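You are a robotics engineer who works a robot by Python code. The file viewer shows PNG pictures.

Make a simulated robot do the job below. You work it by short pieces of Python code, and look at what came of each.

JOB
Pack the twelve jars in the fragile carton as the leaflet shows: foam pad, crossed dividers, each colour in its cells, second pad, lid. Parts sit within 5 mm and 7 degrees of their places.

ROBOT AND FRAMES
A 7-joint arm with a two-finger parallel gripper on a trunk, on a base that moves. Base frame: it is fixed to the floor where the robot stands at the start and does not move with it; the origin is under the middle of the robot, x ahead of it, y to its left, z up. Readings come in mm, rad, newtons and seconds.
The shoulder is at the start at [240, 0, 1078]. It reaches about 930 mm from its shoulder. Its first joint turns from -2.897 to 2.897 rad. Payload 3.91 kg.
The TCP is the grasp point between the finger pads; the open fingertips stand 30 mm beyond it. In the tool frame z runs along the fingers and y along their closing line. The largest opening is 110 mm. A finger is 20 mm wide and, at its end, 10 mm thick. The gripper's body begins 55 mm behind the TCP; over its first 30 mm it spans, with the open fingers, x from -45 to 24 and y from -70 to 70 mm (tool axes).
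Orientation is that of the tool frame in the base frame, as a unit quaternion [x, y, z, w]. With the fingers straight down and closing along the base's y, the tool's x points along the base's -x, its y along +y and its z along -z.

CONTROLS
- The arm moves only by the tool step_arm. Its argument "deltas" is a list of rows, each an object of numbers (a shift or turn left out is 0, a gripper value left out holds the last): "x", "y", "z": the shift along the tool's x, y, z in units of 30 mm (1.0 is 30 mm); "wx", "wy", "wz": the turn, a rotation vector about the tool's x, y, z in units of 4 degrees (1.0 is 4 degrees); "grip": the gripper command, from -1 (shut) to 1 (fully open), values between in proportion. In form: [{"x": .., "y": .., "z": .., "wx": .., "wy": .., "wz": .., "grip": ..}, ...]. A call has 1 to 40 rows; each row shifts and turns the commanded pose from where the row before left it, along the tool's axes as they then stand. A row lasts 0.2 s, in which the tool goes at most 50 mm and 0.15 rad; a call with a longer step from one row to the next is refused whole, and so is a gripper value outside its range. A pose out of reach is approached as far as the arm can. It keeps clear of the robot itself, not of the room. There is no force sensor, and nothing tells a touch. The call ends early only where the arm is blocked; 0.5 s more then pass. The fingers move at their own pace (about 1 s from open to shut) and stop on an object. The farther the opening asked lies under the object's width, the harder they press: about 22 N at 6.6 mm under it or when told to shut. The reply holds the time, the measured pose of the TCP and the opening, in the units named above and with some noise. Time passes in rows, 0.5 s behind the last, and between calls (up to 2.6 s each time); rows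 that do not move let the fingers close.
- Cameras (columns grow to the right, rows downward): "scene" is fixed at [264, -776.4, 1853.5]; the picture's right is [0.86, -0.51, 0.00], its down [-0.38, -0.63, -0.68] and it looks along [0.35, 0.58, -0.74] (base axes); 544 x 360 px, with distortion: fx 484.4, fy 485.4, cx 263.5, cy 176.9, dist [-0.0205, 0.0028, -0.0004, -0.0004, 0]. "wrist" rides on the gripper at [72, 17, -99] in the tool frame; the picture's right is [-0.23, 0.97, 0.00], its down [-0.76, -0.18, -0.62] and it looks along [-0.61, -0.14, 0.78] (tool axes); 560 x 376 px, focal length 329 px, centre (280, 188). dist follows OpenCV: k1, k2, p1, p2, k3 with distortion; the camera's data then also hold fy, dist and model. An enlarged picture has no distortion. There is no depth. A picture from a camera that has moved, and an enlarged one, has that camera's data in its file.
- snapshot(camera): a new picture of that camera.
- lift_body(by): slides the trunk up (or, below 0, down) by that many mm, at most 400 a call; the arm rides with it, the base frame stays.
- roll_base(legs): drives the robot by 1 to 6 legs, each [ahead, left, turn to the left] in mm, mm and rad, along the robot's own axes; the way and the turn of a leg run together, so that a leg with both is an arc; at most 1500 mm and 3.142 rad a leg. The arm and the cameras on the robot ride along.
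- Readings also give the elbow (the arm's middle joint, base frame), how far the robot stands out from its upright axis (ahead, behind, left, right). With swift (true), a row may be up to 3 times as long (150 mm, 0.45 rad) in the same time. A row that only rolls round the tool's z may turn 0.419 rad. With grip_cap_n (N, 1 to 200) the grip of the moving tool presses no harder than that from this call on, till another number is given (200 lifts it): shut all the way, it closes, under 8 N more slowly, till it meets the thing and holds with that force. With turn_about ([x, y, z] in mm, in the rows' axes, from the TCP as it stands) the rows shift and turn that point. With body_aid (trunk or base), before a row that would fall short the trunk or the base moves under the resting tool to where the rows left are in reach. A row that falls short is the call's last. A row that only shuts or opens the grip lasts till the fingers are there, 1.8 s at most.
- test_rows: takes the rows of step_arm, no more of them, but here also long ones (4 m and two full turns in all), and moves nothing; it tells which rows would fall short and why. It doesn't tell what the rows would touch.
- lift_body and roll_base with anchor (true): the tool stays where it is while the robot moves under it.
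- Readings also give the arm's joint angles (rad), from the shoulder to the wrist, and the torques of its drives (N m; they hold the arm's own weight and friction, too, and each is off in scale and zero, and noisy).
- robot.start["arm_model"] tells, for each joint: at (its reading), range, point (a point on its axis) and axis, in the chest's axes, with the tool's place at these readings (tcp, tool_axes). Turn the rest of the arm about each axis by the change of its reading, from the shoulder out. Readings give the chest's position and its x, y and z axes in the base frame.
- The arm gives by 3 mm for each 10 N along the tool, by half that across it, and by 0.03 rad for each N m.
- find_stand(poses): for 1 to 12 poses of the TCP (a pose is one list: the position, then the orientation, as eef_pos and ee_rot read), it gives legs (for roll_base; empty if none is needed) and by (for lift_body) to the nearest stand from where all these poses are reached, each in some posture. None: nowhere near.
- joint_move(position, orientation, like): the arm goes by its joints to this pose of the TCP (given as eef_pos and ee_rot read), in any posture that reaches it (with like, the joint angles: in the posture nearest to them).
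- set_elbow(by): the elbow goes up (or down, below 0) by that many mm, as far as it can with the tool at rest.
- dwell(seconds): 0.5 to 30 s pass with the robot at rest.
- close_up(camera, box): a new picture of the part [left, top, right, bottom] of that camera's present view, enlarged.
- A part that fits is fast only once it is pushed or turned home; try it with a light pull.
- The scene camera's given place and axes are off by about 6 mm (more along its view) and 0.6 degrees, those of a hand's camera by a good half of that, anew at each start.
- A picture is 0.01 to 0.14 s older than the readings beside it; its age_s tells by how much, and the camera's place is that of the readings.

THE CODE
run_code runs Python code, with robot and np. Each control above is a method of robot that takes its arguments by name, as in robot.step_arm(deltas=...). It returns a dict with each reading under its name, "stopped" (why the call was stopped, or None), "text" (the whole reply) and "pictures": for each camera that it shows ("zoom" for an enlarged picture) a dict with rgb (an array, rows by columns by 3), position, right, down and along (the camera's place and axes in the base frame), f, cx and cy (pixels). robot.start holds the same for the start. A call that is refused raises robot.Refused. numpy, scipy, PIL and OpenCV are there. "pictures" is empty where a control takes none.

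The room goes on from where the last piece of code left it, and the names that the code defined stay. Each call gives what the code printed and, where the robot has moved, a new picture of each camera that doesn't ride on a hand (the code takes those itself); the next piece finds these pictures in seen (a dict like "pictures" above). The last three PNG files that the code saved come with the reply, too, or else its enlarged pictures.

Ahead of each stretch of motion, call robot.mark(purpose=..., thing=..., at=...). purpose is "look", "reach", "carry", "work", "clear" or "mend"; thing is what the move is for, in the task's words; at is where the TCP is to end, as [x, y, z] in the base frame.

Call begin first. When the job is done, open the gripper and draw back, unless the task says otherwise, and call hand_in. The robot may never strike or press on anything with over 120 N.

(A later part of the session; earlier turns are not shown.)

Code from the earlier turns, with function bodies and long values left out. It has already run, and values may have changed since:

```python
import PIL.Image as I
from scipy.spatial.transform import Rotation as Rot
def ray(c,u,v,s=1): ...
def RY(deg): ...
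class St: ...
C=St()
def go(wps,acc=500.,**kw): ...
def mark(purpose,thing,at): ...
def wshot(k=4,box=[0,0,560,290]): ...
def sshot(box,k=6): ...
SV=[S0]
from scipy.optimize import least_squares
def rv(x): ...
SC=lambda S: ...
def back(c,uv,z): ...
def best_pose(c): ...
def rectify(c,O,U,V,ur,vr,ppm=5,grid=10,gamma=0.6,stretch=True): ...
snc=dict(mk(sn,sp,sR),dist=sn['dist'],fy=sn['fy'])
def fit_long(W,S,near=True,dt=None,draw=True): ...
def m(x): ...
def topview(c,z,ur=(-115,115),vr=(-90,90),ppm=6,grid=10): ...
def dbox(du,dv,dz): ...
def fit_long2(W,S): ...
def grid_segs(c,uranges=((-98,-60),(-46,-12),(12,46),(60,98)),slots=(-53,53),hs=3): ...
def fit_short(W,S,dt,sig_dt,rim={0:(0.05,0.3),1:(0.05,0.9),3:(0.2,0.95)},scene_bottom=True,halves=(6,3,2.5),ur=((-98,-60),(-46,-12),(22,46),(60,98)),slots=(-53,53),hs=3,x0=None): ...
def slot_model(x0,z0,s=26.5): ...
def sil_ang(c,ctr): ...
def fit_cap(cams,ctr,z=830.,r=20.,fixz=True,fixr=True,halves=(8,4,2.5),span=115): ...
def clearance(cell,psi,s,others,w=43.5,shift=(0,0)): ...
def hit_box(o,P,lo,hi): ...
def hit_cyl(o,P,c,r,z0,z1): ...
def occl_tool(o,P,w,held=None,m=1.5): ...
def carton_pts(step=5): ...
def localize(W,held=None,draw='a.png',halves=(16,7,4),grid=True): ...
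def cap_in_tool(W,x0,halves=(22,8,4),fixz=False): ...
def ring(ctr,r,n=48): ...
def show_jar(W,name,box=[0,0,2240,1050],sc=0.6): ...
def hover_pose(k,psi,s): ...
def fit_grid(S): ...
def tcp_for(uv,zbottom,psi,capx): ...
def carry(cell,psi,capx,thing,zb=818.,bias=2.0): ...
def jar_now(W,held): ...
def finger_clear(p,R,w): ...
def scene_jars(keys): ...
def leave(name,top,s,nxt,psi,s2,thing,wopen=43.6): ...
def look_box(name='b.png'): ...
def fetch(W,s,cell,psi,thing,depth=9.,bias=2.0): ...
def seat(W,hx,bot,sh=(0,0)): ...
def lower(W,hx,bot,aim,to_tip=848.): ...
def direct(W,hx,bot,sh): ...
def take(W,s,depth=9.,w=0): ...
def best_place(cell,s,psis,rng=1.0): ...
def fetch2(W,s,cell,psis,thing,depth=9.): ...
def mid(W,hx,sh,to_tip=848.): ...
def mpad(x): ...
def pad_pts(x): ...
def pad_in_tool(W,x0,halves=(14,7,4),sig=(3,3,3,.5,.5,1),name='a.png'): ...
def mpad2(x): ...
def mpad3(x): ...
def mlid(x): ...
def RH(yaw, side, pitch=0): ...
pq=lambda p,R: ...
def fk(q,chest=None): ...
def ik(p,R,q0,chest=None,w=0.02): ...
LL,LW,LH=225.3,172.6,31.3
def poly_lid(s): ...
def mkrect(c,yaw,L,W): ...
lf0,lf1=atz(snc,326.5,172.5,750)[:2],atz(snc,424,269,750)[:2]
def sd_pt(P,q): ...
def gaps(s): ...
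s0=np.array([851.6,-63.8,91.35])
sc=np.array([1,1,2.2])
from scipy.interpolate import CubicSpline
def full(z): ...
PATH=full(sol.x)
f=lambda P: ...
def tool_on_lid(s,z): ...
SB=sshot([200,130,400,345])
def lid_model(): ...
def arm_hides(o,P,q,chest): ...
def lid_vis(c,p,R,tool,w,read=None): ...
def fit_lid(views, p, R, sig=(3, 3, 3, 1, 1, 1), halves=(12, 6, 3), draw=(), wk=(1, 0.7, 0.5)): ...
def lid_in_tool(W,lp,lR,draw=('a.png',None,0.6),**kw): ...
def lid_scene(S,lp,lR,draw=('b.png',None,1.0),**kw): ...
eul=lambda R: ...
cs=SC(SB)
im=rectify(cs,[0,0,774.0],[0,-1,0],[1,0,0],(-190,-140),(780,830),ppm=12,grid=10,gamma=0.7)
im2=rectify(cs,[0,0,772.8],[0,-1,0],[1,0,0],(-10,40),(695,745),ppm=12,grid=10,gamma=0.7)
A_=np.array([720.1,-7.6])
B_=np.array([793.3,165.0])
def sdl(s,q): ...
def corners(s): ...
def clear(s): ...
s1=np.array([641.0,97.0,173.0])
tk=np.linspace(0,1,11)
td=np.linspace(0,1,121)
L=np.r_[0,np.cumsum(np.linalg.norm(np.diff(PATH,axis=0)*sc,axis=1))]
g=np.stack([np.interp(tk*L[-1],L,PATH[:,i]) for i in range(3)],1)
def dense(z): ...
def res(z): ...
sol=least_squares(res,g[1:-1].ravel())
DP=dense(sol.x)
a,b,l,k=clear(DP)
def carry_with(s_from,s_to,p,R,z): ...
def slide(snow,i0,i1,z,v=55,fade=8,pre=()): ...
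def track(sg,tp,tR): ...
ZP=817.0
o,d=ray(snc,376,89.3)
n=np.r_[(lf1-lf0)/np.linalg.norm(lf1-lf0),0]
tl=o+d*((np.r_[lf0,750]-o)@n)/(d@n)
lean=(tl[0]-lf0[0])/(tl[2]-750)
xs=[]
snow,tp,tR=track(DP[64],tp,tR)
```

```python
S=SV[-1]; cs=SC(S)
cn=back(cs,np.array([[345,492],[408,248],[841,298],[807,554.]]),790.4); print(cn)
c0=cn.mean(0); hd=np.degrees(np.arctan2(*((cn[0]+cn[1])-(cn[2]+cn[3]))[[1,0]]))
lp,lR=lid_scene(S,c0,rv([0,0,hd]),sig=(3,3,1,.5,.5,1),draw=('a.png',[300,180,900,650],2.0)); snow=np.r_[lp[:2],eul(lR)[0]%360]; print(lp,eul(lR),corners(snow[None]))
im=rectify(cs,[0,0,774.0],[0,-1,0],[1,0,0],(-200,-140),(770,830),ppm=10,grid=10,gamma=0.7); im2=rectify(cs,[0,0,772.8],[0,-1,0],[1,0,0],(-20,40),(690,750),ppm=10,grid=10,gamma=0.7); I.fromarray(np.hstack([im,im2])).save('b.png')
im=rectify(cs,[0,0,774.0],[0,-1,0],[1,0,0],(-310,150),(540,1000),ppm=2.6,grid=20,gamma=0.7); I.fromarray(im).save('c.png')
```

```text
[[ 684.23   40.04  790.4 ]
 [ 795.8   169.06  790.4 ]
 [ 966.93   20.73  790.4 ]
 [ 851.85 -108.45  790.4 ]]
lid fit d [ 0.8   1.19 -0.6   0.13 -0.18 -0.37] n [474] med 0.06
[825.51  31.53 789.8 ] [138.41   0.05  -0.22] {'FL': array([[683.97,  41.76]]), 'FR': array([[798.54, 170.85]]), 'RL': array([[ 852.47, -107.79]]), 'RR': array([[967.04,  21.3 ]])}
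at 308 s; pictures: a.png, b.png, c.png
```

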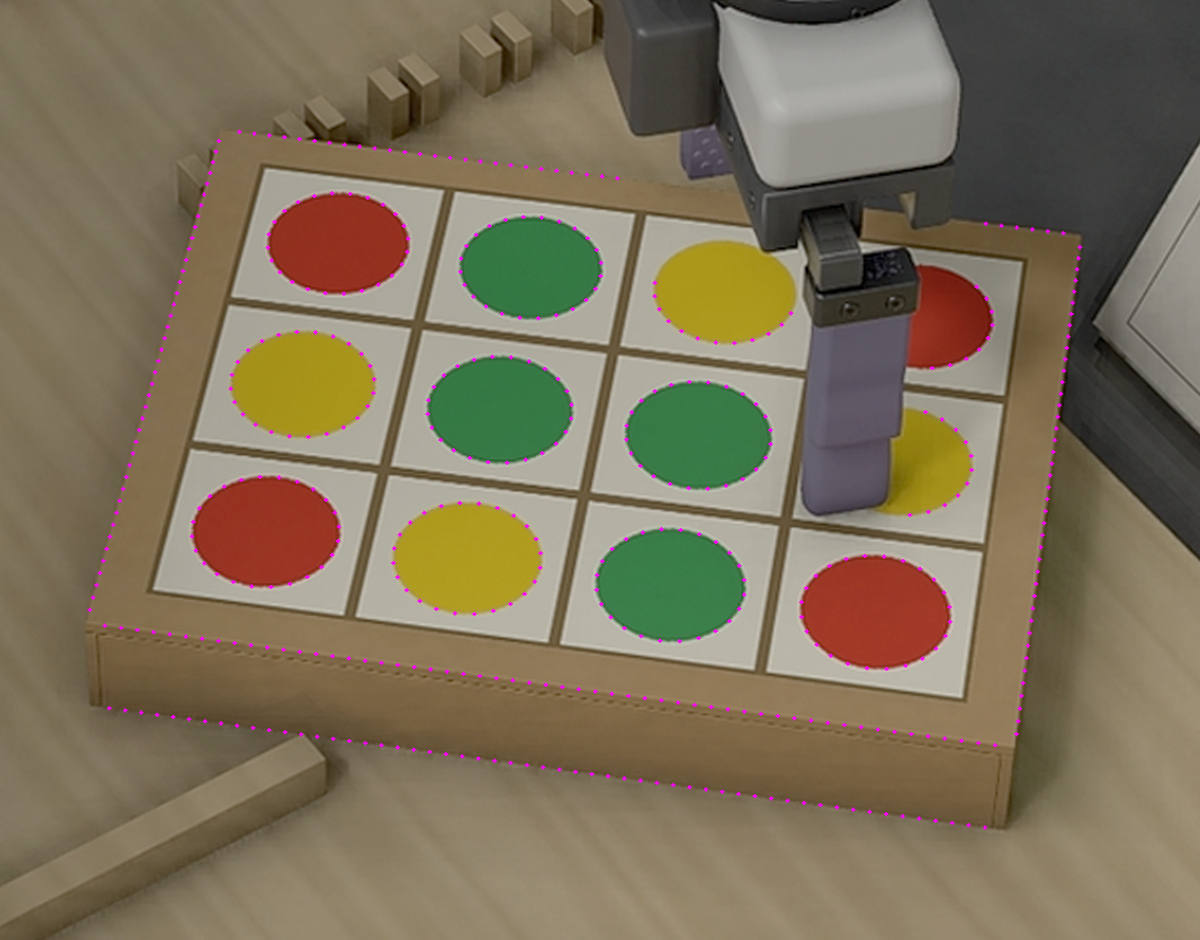

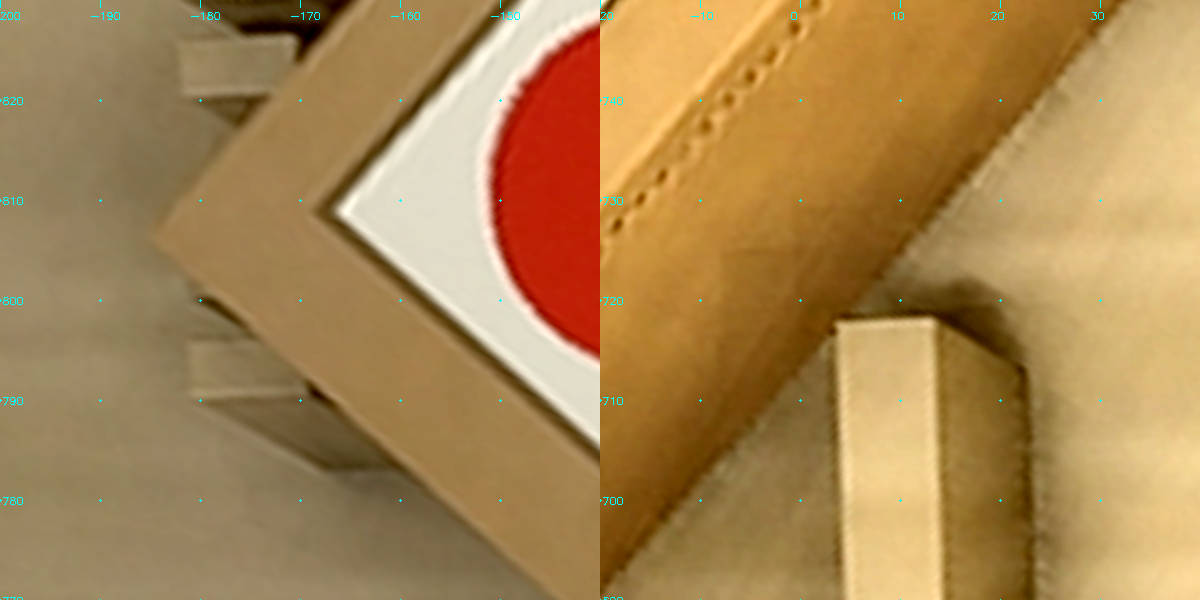

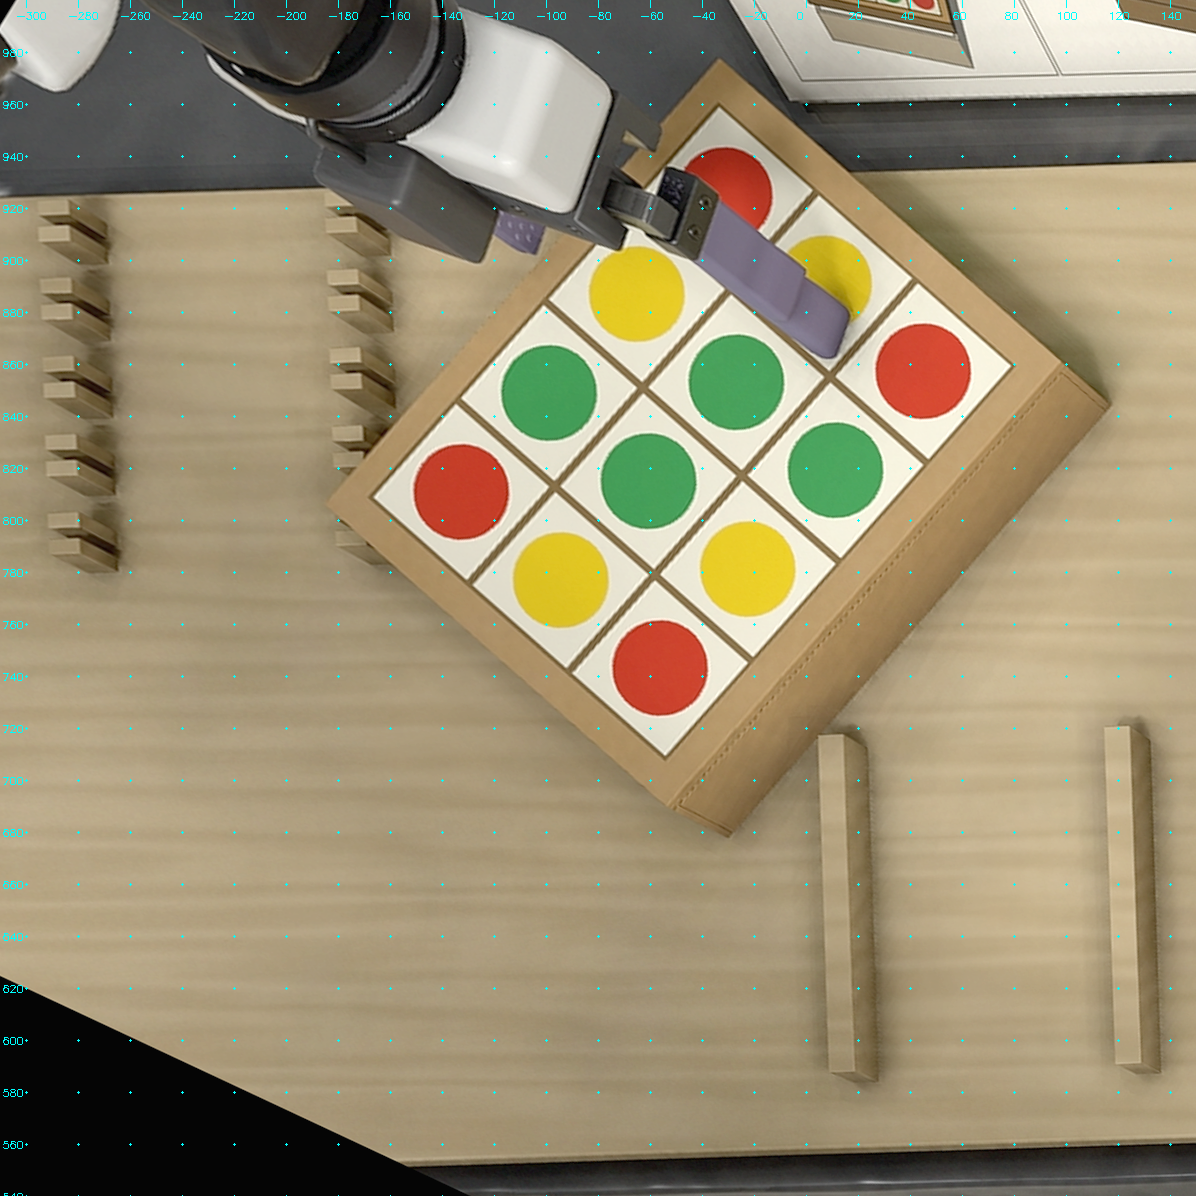

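```python
A_=np.array([718.0,-3.5]);B_=np.array([790.5,169.0])
hp,hR=tool_on_lid(snow,ZP); hp=hp+[1.0,0.5,0]; p0=C.p.copy()
mark('mend','lid',hp+[0,0,3.5])
go([dict(p=np.r_[p0[:2],829],v=40,r=4),dict(p=np.r_[hp[:2],829],R=hR,v=130,r=4),dict(p=hp,v=20)],acc=300)
p,R=np.array(C.last['eef_pos']),C.R
tp,tR=R.T@(np.r_[snow[:2],790.4]-p),R.T@rv([0,0,snow[2]])
snow,tp,tR=track(snow,tp,tR)
```

```text
t 310.5 pos [892.5 -28.5 821.6] err [-2.8  0.5  4.6] roterr [ 0.15  0.07 -0.14] w 109.7 stopped None
   q [-0.457, 1.665, 1.902, 1.061, 1.321, 1.332, 0.169] tau [-0.51, 17.67, -5.02, -2.06, 0.21, 0.11, 0.02] elbow [577.2, 129.1, 1100.8] chest [140.0, 0.6, 1079.2]
lid fit d [-1.54  2.73 -0.6   0.03  0.01 -0.1 ] n [154] med 0.06
lid fit d [ 1.24 -0.03  0.    0.06 -0.07  0.1 ] n [437] med 0.06
in tool [-91.5   2.3  30.6] [ 0.03  0.01 -0.1 ] 
lid [825.15  30.94 138.41] planned [825.51  31.53 138.41] clear [10.6, 0.6, 10.3, 110.6]
at 311 s; pictures: scene, a.png, b.png
```

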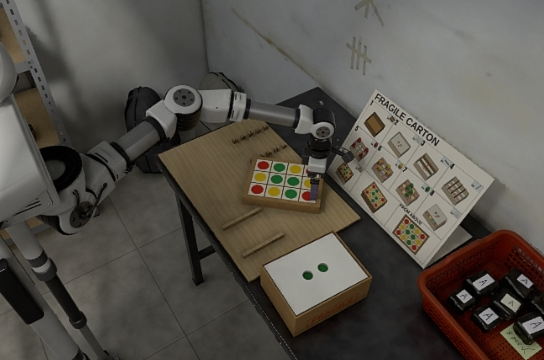

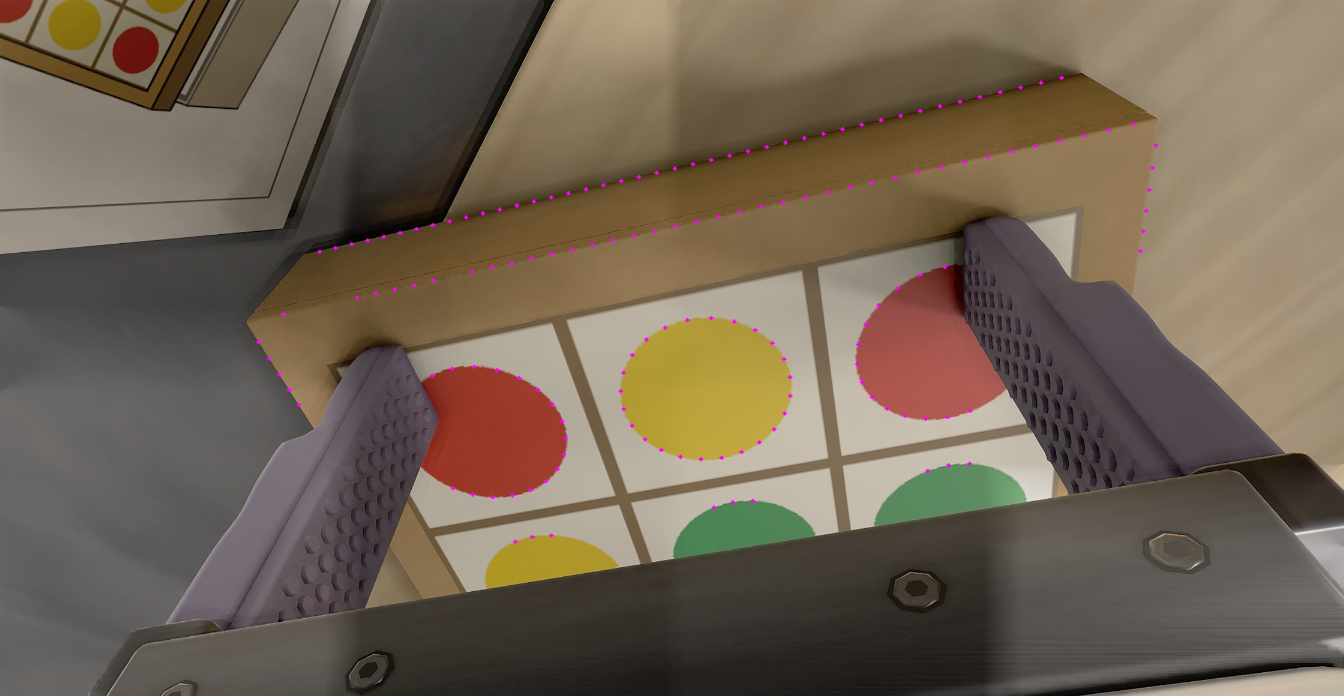

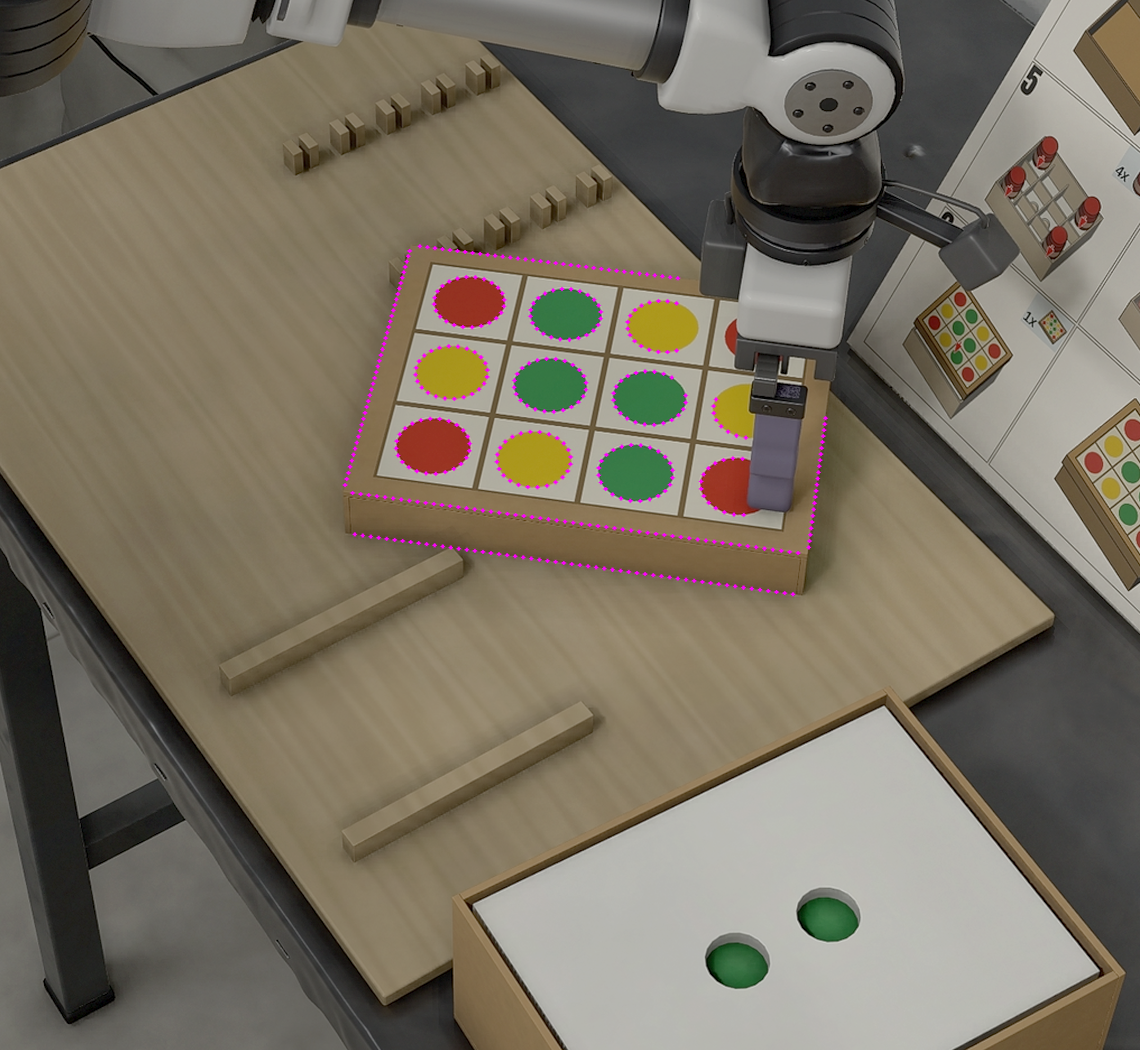

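```python
sg=snow+[-1.5,-10.5,0.6]
q,Q=carry_with(snow,sg,C.p,C.R,ZP); go([dict(p=q,R=Q,v=22)],acc=120)
snow,tp,tR=track(sg,tp,tR); print(corners(snow[None]))
```

```text
t 311.7 pos [892.4 -36.8 820.5] err [-2.   2.   3.5] roterr [ 0.    0.   -0.23] w 110.0 stopped None
   q [-0.443, 1.665, 1.902, 1.065, 1.321, 1.332, 0.145] tau [-0.06, 17.51, -5.86, -1.76, -0.16, 0.18, 0.07] elbow [576.8, 124.5, 1101.1] chest [140.0, 0.5, 1079.0]
lid fit d [ 0.04 -0.26  0.01 -0.03  0.04  0.02] n [154] med 0.05
lid fit d [ 1.19  1.04 -0.    0.06 -0.06  0.04] n [435] med 0.06
in tool [-91.46   2.04  30.61] [ 0.    0.05 -0.08] 
lid [824.01  21.99 138.88] planned [823.65  20.44 139.01] clear [2.6, 8.1, 11.4, 101.9]
{'FL': array([[682.39,  31.06]]), 'FR': array([[795.9 , 161.08]]), 'RL': array([[ 852.12, -117.11]]), 'RR': array([[965.63,  12.92]])}
at 312 s; pictures: scene, a.png, b.png
```

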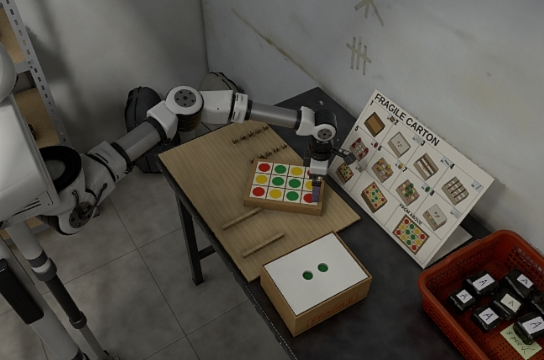

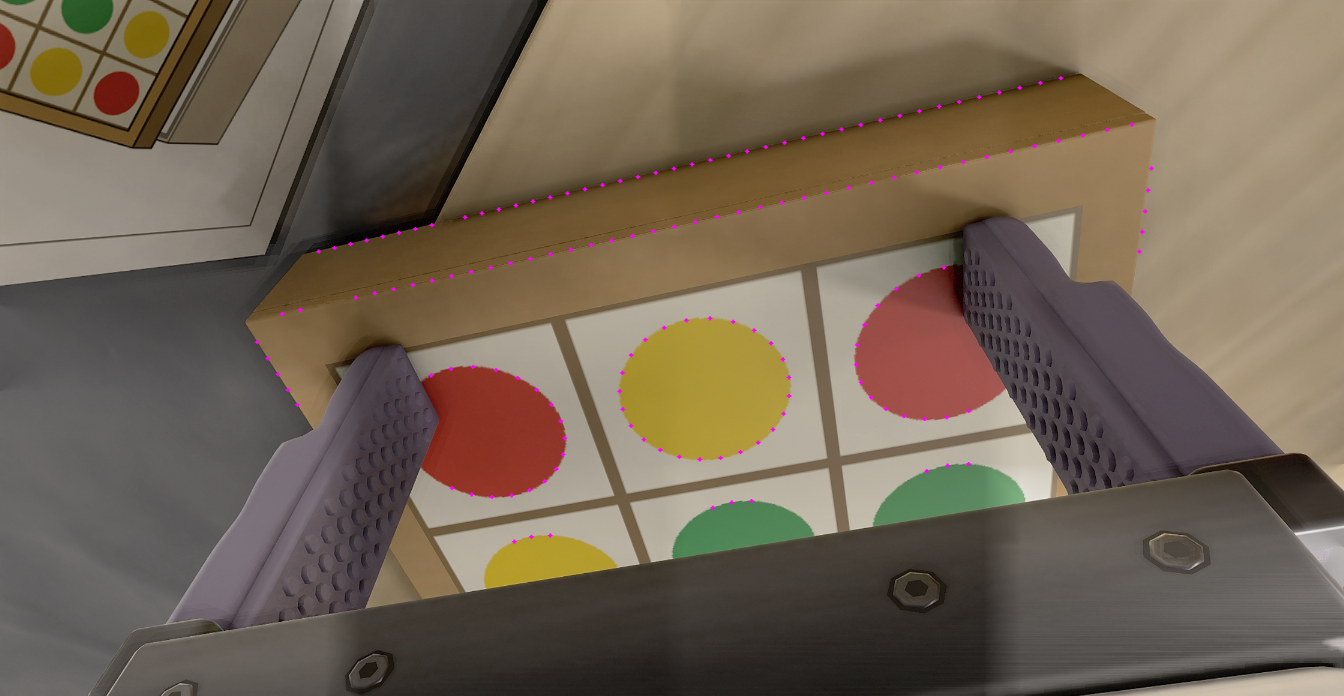

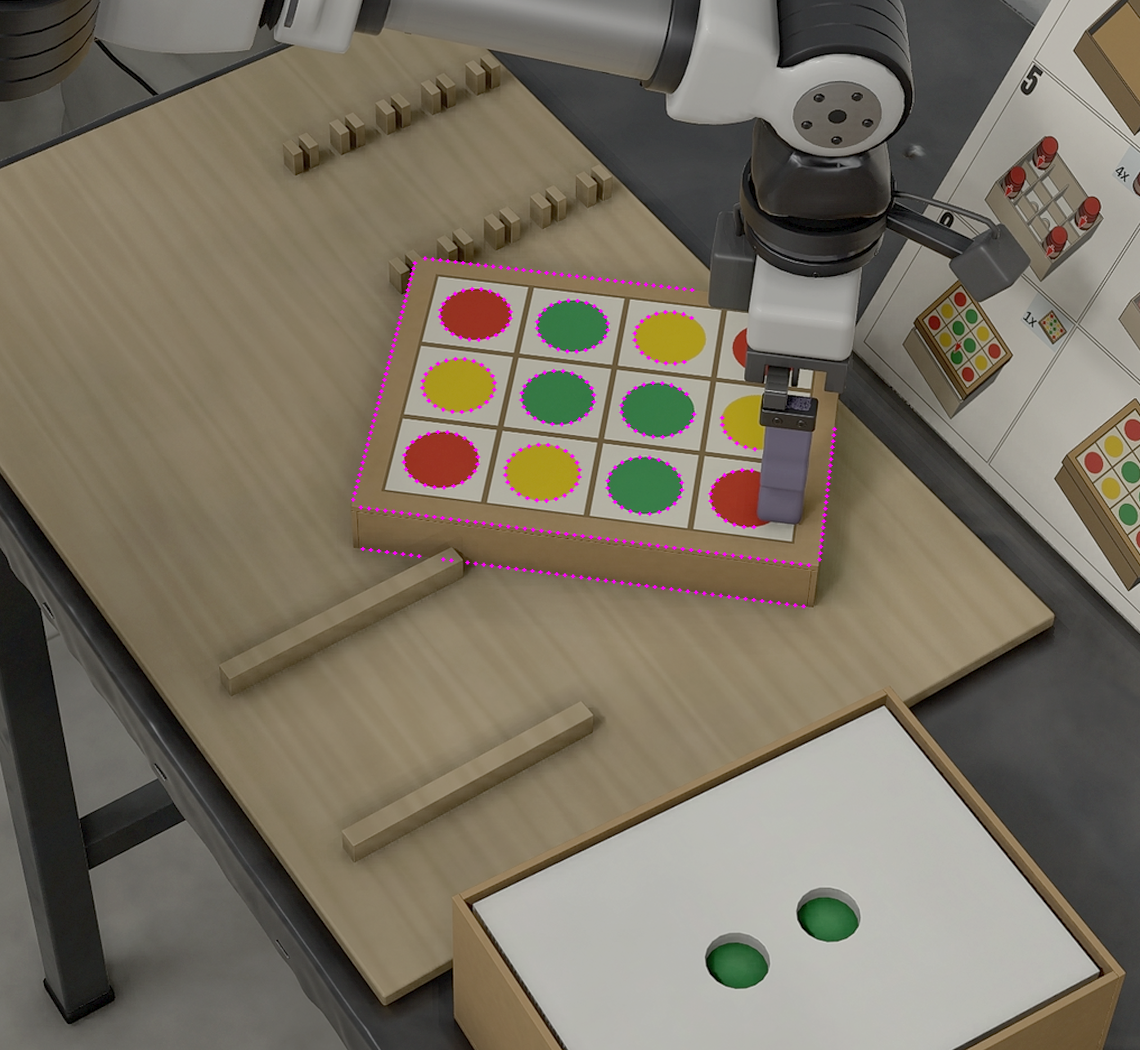

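```python
def about(s,c,a): return np.r_[rv([0,0,a])[:2,:2]@(s[:2]-c)+c,s[2]+a]
wps=[];seqs=[]
for a in np.arange(2.5,20.1,2.5):
    s=about(snow,A_,a); h=np.radians(s[2]); k=max(0,(a-7.5)/12.5)
    s[:2]+=(1.0+4.5*k)*np.array([np.sin(h),-np.cos(h)])+10*k*k*np.array([np.cos(h),np.sin(h)]); seqs.append(s)
    q,Q=carry_with(snow,s,C.p,C.R,ZP); wps.append(dict(p=q,R=Q,v=45,r=3))
print(np.round(np.array(clear(np.array(seqs))),1))
mark('work','lid',wps[-1]['p']+[0,0,3.5])
go(wps,acc=120); snow,tp,tR=track(seqs[-1],tp,tR)
```

```text
[[  3.6   3.6   3.6   4.5   5.4   6.3   7.2   8.1]
 [  4.1   5.9   7.6   8.    8.1   7.9   7.3   6.3]
 [ 11.7  13.2  15.1  17.3  20.9  25.7  31.8  39.3]
 [108.6 114.8 121.2 128.7 136.8 145.4 154.3 163.3]]
t 314.8 pos [888.8  30.8 820.5] err [ 0.3 -1.6  3.5] roterr [-0.13 -0.09 -0.57] w 109.9 stopped None
   q [-0.56, 1.681, 1.922, 1.094, 1.306, 1.314, -0.105] tau [-2.87, 16.76, -3.76, -2.17, 0.32, 0.49, -0.03] elbow [564.5, 163.3, 1107.9] chest [139.5, -0.3, 1079.4]
lid fit d [ 1.14 -0.12 -0.1   0.05 -0.11  1.25] n [162] med 0.05
lid fit d [ 0.86  0.62  0.01  0.08 -0.07  0.1 ] n [454] med 0.06
in tool [-90.32   1.93  30.51] [ 0.05 -0.06  1.17] 
lid [805.16  62.68 157.36] planned [801.55  65.44 158.88] clear [8.3, 6.2, 34.7, 158.7]
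at 315 s; pictures: scene, a.png, b.png
```

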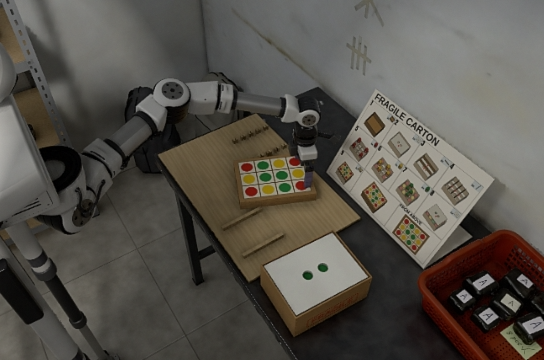

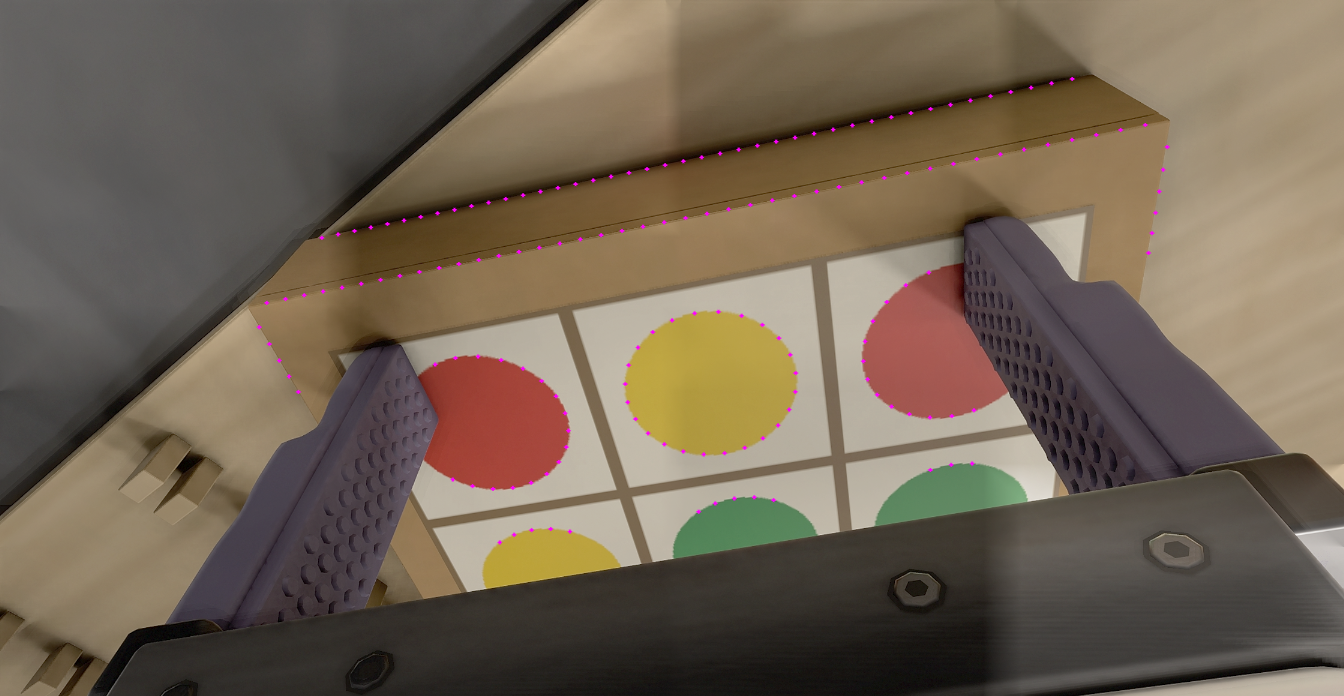

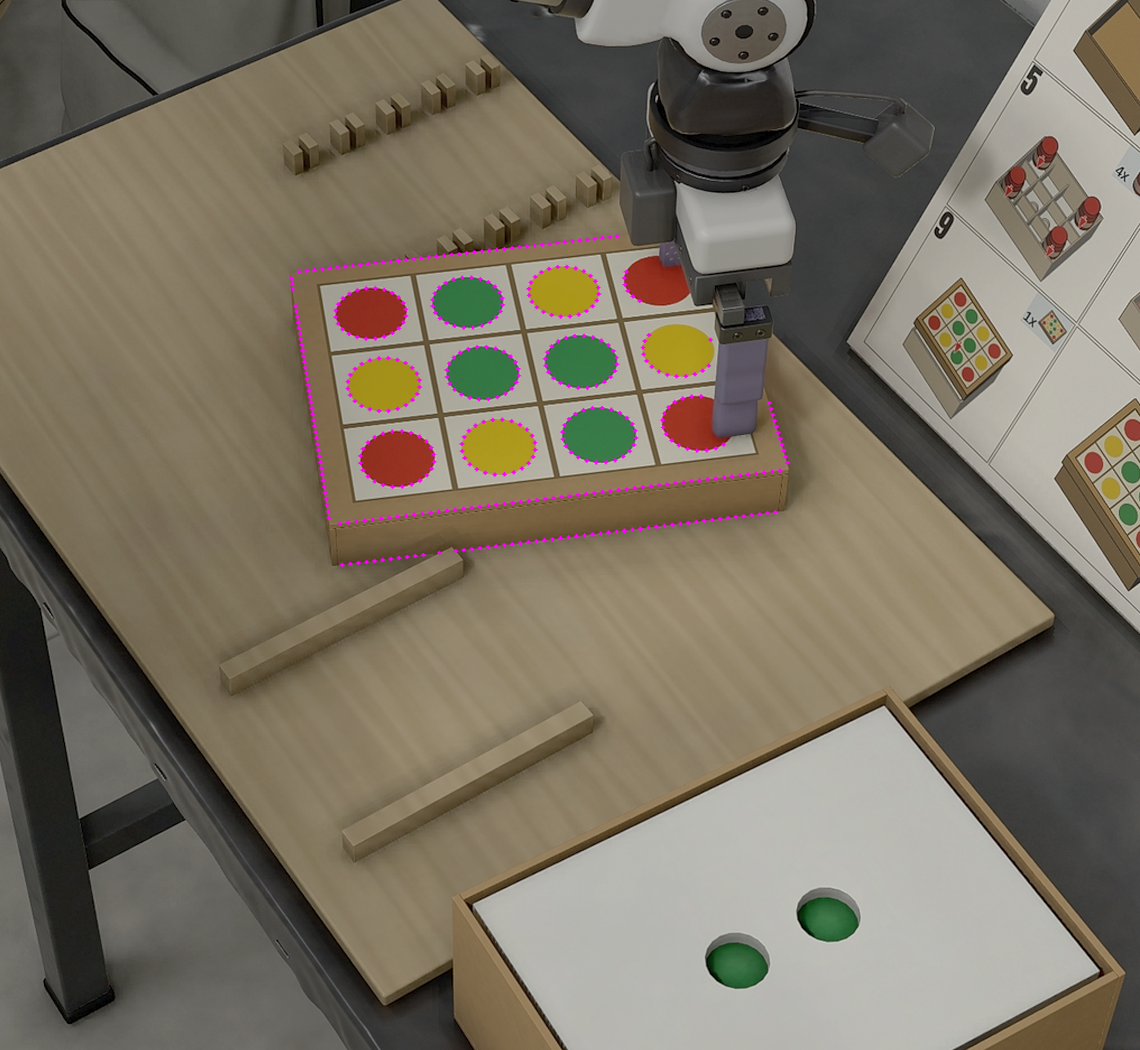

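```python
def optpath(sa,sb,n=7):
    tk=np.linspace(0,1,n); td=np.linspace(0,1,61); g=sa+(sb-sa)*tk[:,None]
    dn=lambda z:CubicSpline(tk,np.vstack([sa,z.reshape(-1,3),sb]))(td)
    def res(z):
        Q=dn(z); a,b,l,k=clear(Q); m=lambda x:np.maximum(x,0)
        return np.r_[m(9-a)**2*0.6,m(9-b)**2*0.6,(np.diff(Q,axis=0)*sc).ravel()*0.5,(np.diff(Q,2,axis=0)*sc).ravel()*9]
    return dn(least_squares(res,g[1:-1].ravel()).x)
s1=np.array([639.0,108.0,171.0]); DP=optpath(snow,s1); a,b,l,k=clear(DP)
for i in range(0,61,6): print(i,DP[i].round(1),a[i].round(1),b[i].round(1))
assert min(a.min(),b.min())>5.5
mark('work','lid',carry_with(snow,s1,C.p,C.R,820.5)[0])
slide(snow,0,42,ZP,v=60); snow,tp,tR=track(DP[42],tp,tR)
```

```text
0 [805.2  62.7 157.4] 8.3 6.2
6 [777.6  73.  157.6] 7.2 7.3
12 [750.9  84.1 157.2] 7.2 7.3
18 [725.6  95.1 156.8] 7.3 7.2
24 [701.9 105.  157. ] 7.3 7.3
30 [680.6 112.8 157.8] 7.3 7.2
36 [662.5 117.6 159.1] 7.1 7.3
42 [649.7 119.  161.2] 7.6 7.9
48 [642.7 117.1 164.1] 9.1 15.8
54 [639.9 113.1 167.5] 10.7 22.4
60 [639. 108. 171.] 11.5 27.4
t 318.3 pos [735.5  95.1 821.4] err [0.6 0.7 4.4] roterr [-0.03 -0.23 -0.36] w 109.9 stopped None
   q [-1.002, 1.848, 1.955, 1.785, 1.361, 1.143, -0.379] tau [-1.33, 14.3, -4.72, -1.03, 0.03, 0.72, -0.02] elbow [451.9, 275.9, 1166.1] chest [141.0, -0.1, 1081.3]
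lid fit d [ 0.04 -0.02 -0.23 -0.   -0.16  0.01] n [162] med 0.05
lid fit d [ 2.    0.59 -0.03  0.06 -0.05  0.06] n [394] med 0.08
in tool [-90.28   1.91  30.28] [ 0.05 -0.22  1.18] 
lid [650.42 120.47 161.38] planned [649.67 118.95 161.22] clear [9.6, 6.4, 192.3, 221.7]
at 318 s; pictures: scene, a.png, b.png
```

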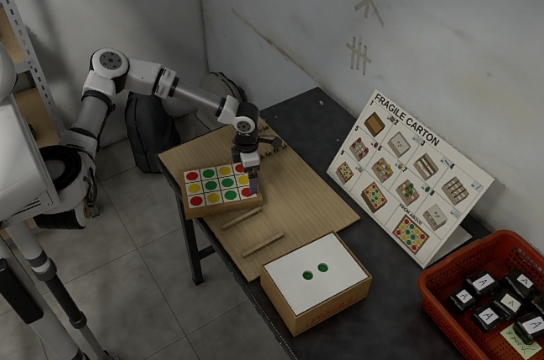

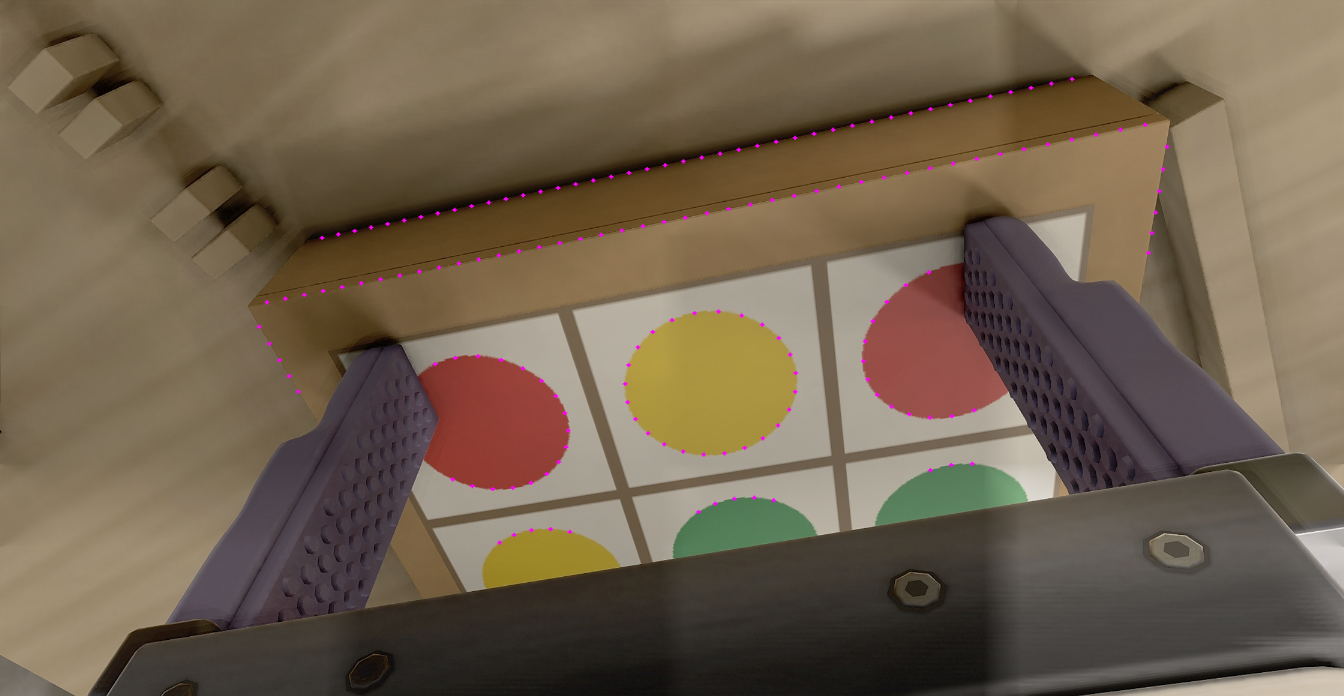

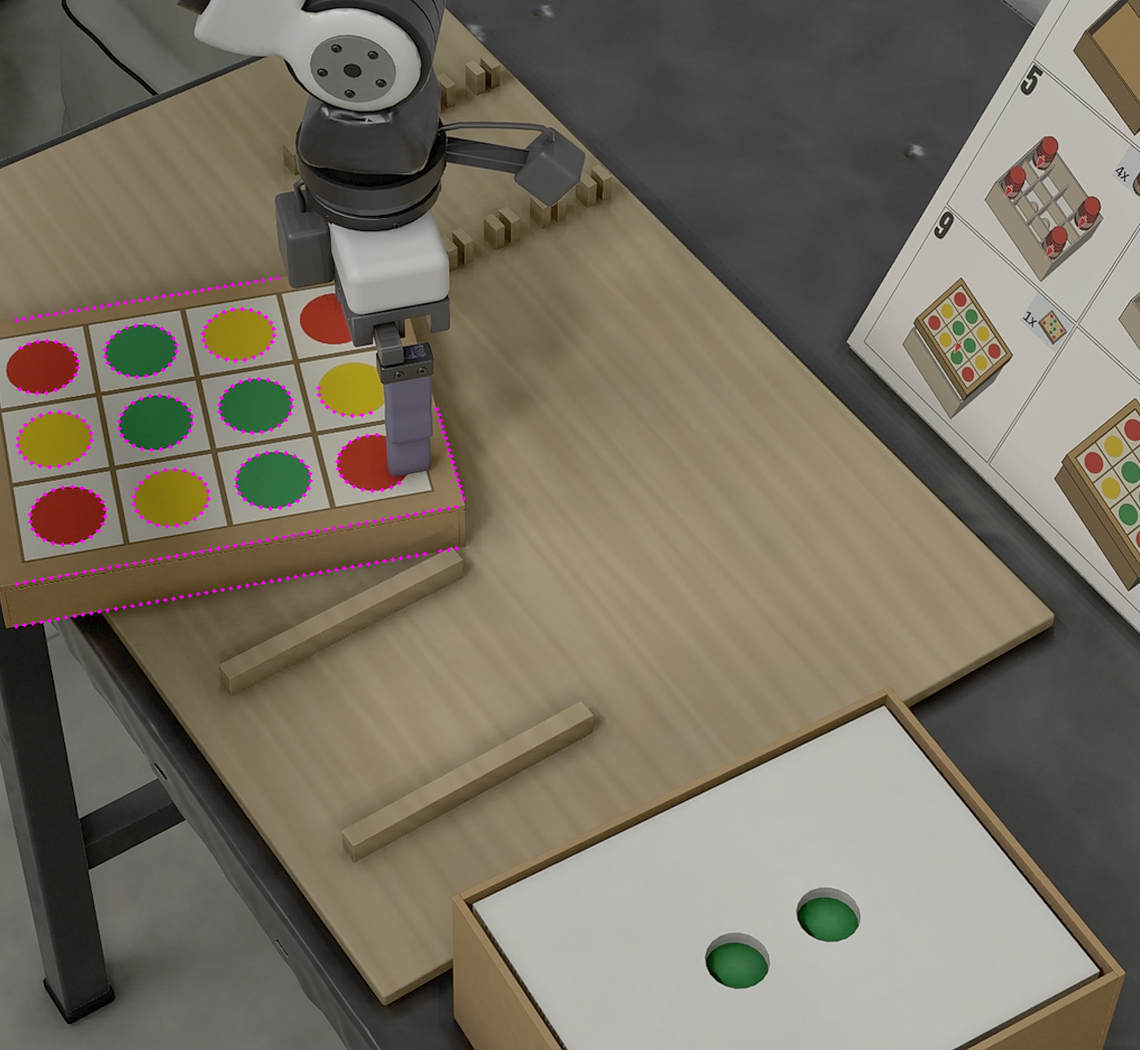

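```python
S=sshot([140,130,260,260]); cs=SC(S)
im=rectify(cs,[0,0,750.0],[0,-1,0],[1,0,0],(-380,120),(480,620),ppm=2.7,grid=20,gamma=0.55); I.fromarray(im).save('a.png')
ch0=np.array(C.last['chest position']); q0=np.array(C.last['joint angles'])
for db in ([-250,0,0],[-280,-100,0],[-330,-60,0]):
  for side in (1,-1):
    ch=ch0+db; q=q0.copy(); print('base',db,'side',side)
    Ra=C.R@rv([0,0,-10]); pa=np.array([730+db[0],100+db[1],870.]); Rb=RH(-9,side); pb=np.array([470,133,777.])
    rvv=Rot.from_matrix(Rb@Ra.T).as_rotvec()
    chain=[(pa+(pb-pa)*t,Rot.from_rotvec(rvv*t).as_matrix()@Ra) for t in np.linspace(0,1,9)]
    chain+=[(np.array([500,128,775.]),Rb),(np.array([505,128,890.]),Rb),(np.array([520,0,890.]),RH(-6,side)),(np.array([540,-150,890.]),RH(-4,side)),(np.array([559,-294,890.]),RH(-2,side)),(np.array([559,-294,832.]),RH(-2,side))]
    for n,(p,R) in enumerate(chain):
        q,e,pts=ik(p,R,q,ch)
        if n in(0,4,8,10,13,14): print('  ',n,q.round(2),round(e,1),'elbow',pts[3].round())
```

```text
base [-250, 0, 0] side 1
   0 [-1.05  1.93  1.89  1.81  1.27  1.19 -0.53] 0.0 elbow [ 190.  278. 1199.]
   4 [-1.52  1.59  1.92  2.06  1.64  0.42 -1.01] 0.0 elbow [  44.  358. 1076.]
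   8 [-2.12  0.68  2.11  2.02  2.21  0.05 -1.21] 0.0 elbow [-93. 196. 789.]
   10 [-1.94  0.48  1.73  2.17  2.39  0.47 -1.37] 0.0 elbow [-35. 161. 759.]
   13 [-1.46 -1.03  1.48  1.81  2.84  0.18 -0.26] 0.0 elbow [  -7. -308.  892.]
   14 [-1.45 -0.87  1.48  1.71  2.75  0.08 -0.32] 0.0 elbow [  -7. -275.  846.]
base [-250, 0, 0] side -1
   0 [-1.05  1.93  1.89  1.81  1.27  1.19 -0.53] 0.0 elbow [ 190.  278. 1199.]
   4 [-1.17  1.85  2.11  2.28  2.7   1.06 -0.84] 0.0 elbow [ 155.  312. 1164.]
   8 [-2.69  0.31  2.34  2.02  1.79  0.48  2.64] 0.0 elbow [-75.  60. 731.]
   10 [-2.73  0.02  2.26  2.17  2.22  0.82  2.29] 0.0 elbow [ 16.  19. 721.]
   13 [-1.46 -1.03  1.48  1.81  2.84  0.18  2.89] 0.0 elbow [  -7. -308.  892.]
   14 [-1.45 -0.87  1.48  1.71  2.75  0.08  2.82] 0.0 elbow [  -7. -275.  846.]
base [-280, -100, 0] side 1
   0 [-1.05  1.93  1.89  1.81  1.27  1.19 -0.53] 0.0 elbow [ 160.  178. 1199.]
   4 [-1.54  1.55  1.88  1.93  1.37  0.49 -0.69] 0.0 elbow [   5.  259. 1064.]
   8 [-1.98  0.61  1.77  1.78  1.18  0.29 -0.22] 0.0 elbow [-88.  99. 783.]
   10 [-1.74  0.57  1.4   1.92  1.9   0.46 -0.99] 0.0 elbow [-38. 103. 782.]
   13 [-1.61 -0.91  1.5   1.9   2.84  0.4  -0.38] 0.0 elbow [   6. -381.  859.]
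   14 [-1.58 -0.76  1.48  1.8   2.72  0.29 -0.41] 0.0 elbow [  -3. -345.  817.]
base [-280, -100, 0] side -1
   0 [-1.05  1.93  1.89  1.81  1.27  1.19 -0.53] 0.0 elbow [ 160.  178. 1199.]
   4 [-1.27  1.83  2.09  2.19  2.69  0.94 -0.71] 0.0 elbow [  94.  228. 1155.]
   8 [-1.87  0.89  1.92  1.78  2.84 -0.14  1.05] 0.0 elbow [-88. 170. 845.]
   10 [-1.74  1.01  1.72  1.92  2.75  0.08  0.97] 0.0 elbow [-57. 204. 886.]
   13 [-1.61 -0.91  1.5   1.9   2.84  0.4   2.76] 0.0 elbow [   6. -381.  859.]
   14 [-1.58 -0.76  1.48  1.8   2.72  0.29  2.74] 0.0 elbow [  -3. -345.  817.]
base [-330, -60, 0] side 1
   0 [-1.05  1.93  1.89  1.81  1.27  1.19 -0.53] 0.0 elbow [ 110.  218. 1199.]
   4 [-1.45  1.56  1.88  1.89  1.42  0.46 -0.77] 0.0 elbow [ -14.  293. 1068.]
   8 [-1.6   1.05  1.98  1.73  1.6  -0.31 -1.02] 0.0 elbow [-67. 246. 890.]
   10 [-1.45  1.4   1.95  1.86  1.02 -0.44 -0.79] 0.0 elbow [ -15.  286. 1008.]
   13 [-0.41  1.28  1.81  1.68  0.37 -1.3  -0.2 ] 0.0 elbow [239.  46. 971.]
   14 [-0.39  1.21  1.87  1.58  0.47 -1.28 -0.29] 0.0 elbow [232.  35. 944.]
base [-330, -60, 0] side -1
   0 [-1.05  1.93  1.89  1.81  1.27  1.19 -0.53] 0.0 elbow [ 110.  218. 1199.]
   4 [-1.18  1.83  2.09  2.13  2.65  0.95 -0.74] 0.0 elbow [  75.  253. 1157.]
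   8 [-1.71  0.79  1.81  1.73  2.62 -0.06  1.33] 0.0 elbow [-90. 192. 822.]
   10 [-1.57  0.85  1.57  1.86  2.58  0.2   1.26] 0.0 elbow [-53. 211. 845.]
   13 [ 1.4   0.97 -1.54  1.68  2.84  0.29  2.83] 0.0 elbow [  -2. -346.  877.]
   14 [ 1.39  0.8  -1.49  1.58  2.72  0.18  2.79] 0.0 elbow [  -7. -311.  834.]
at 318 s; pictures: a.png
```

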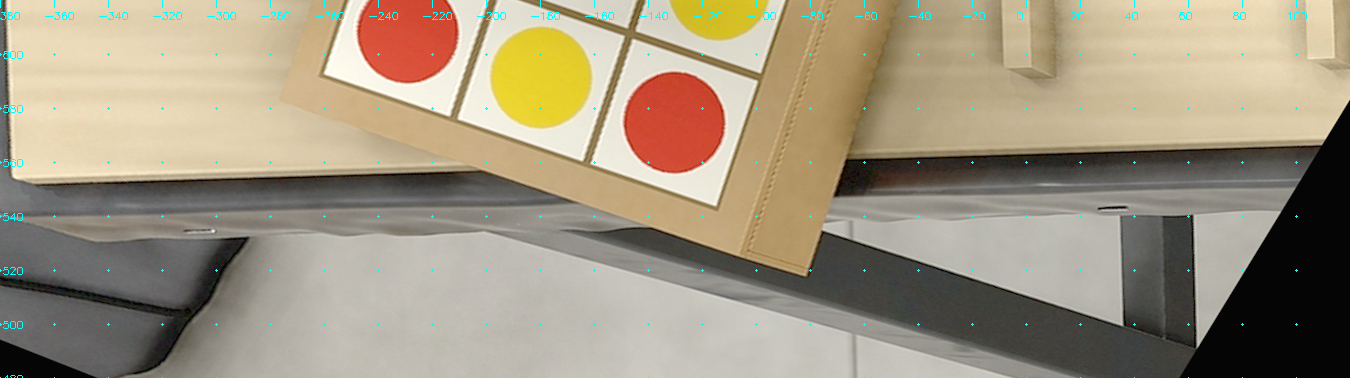

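```python
s1=np.array([636.0,109.0,171.0]); DP=optpath(snow,s1,4); a,b,l,k=clear(DP); print(a.min(),b.min())
assert min(a.min(),b.min())>5.5
wps=[]
for i in range(6,61,6):
    q,Q=carry_with(snow,DP[i],C.p,C.R,ZP); wps.append(dict(p=q,R=Q,v=50,r=2))
go(wps,acc=150)
mark('clear','lid',C.p+[0,0,60])
go([dict(p=C.p+[0,0,9],v=25),dict(p=C.p+[0,0,60],w=58,gf=0.05,v=110)],acc=300)
S=sshot([160,130,300,260]); lp,lR=lid_scene(S,np.r_[s1[:2],790.42],rv([0,0,s1[2]]),sig=(3,3,.1,.05,.05,1),halves=(16,8,3),draw=('a.png',None,1.3)); print(lp,eul(lR))
```

```text
8.717103614416786 6.37991916024973
t 320.1 pos [723.4  98.1 821. ] err [-0.2  0.7  4. ] roterr [-0.02 -0.34 -0.64] w 109.8 stopped None
   q [-1.028, 1.869, 1.965, 1.829, 1.36, 1.122, -0.552] tau [-1.07, 14.13, -4.78, -2.16, -0.06, 0.42, -0.29] elbow [450.1, 278.9, 1171.9] chest [140.8, -0.1, 1081.4]
t 321.7 pos [721.3  98.3 876.9] err [-2.3  0.9 -0.1] roterr [-0.01 -0.11 -0.17] w 58.4 stopped None
   q [-1.079, 1.918, 1.834, 1.843, 1.292, 1.234, -0.538] tau [-0.48, 15.01, -7.8, -2.58, -0.02, 0.23, 0.04] elbow [429.5, 286.1, 1187.0] chest [140.4, 0.6, 1077.5]
lid fit d [-1.92  0.28 -0.02  0.04 -0.04 -0.12] n [504] med 0.08
[634.08 109.28 790.4 ] [170.88   0.03  -0.04]
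at 322 s; pictures: scene, a.png
```

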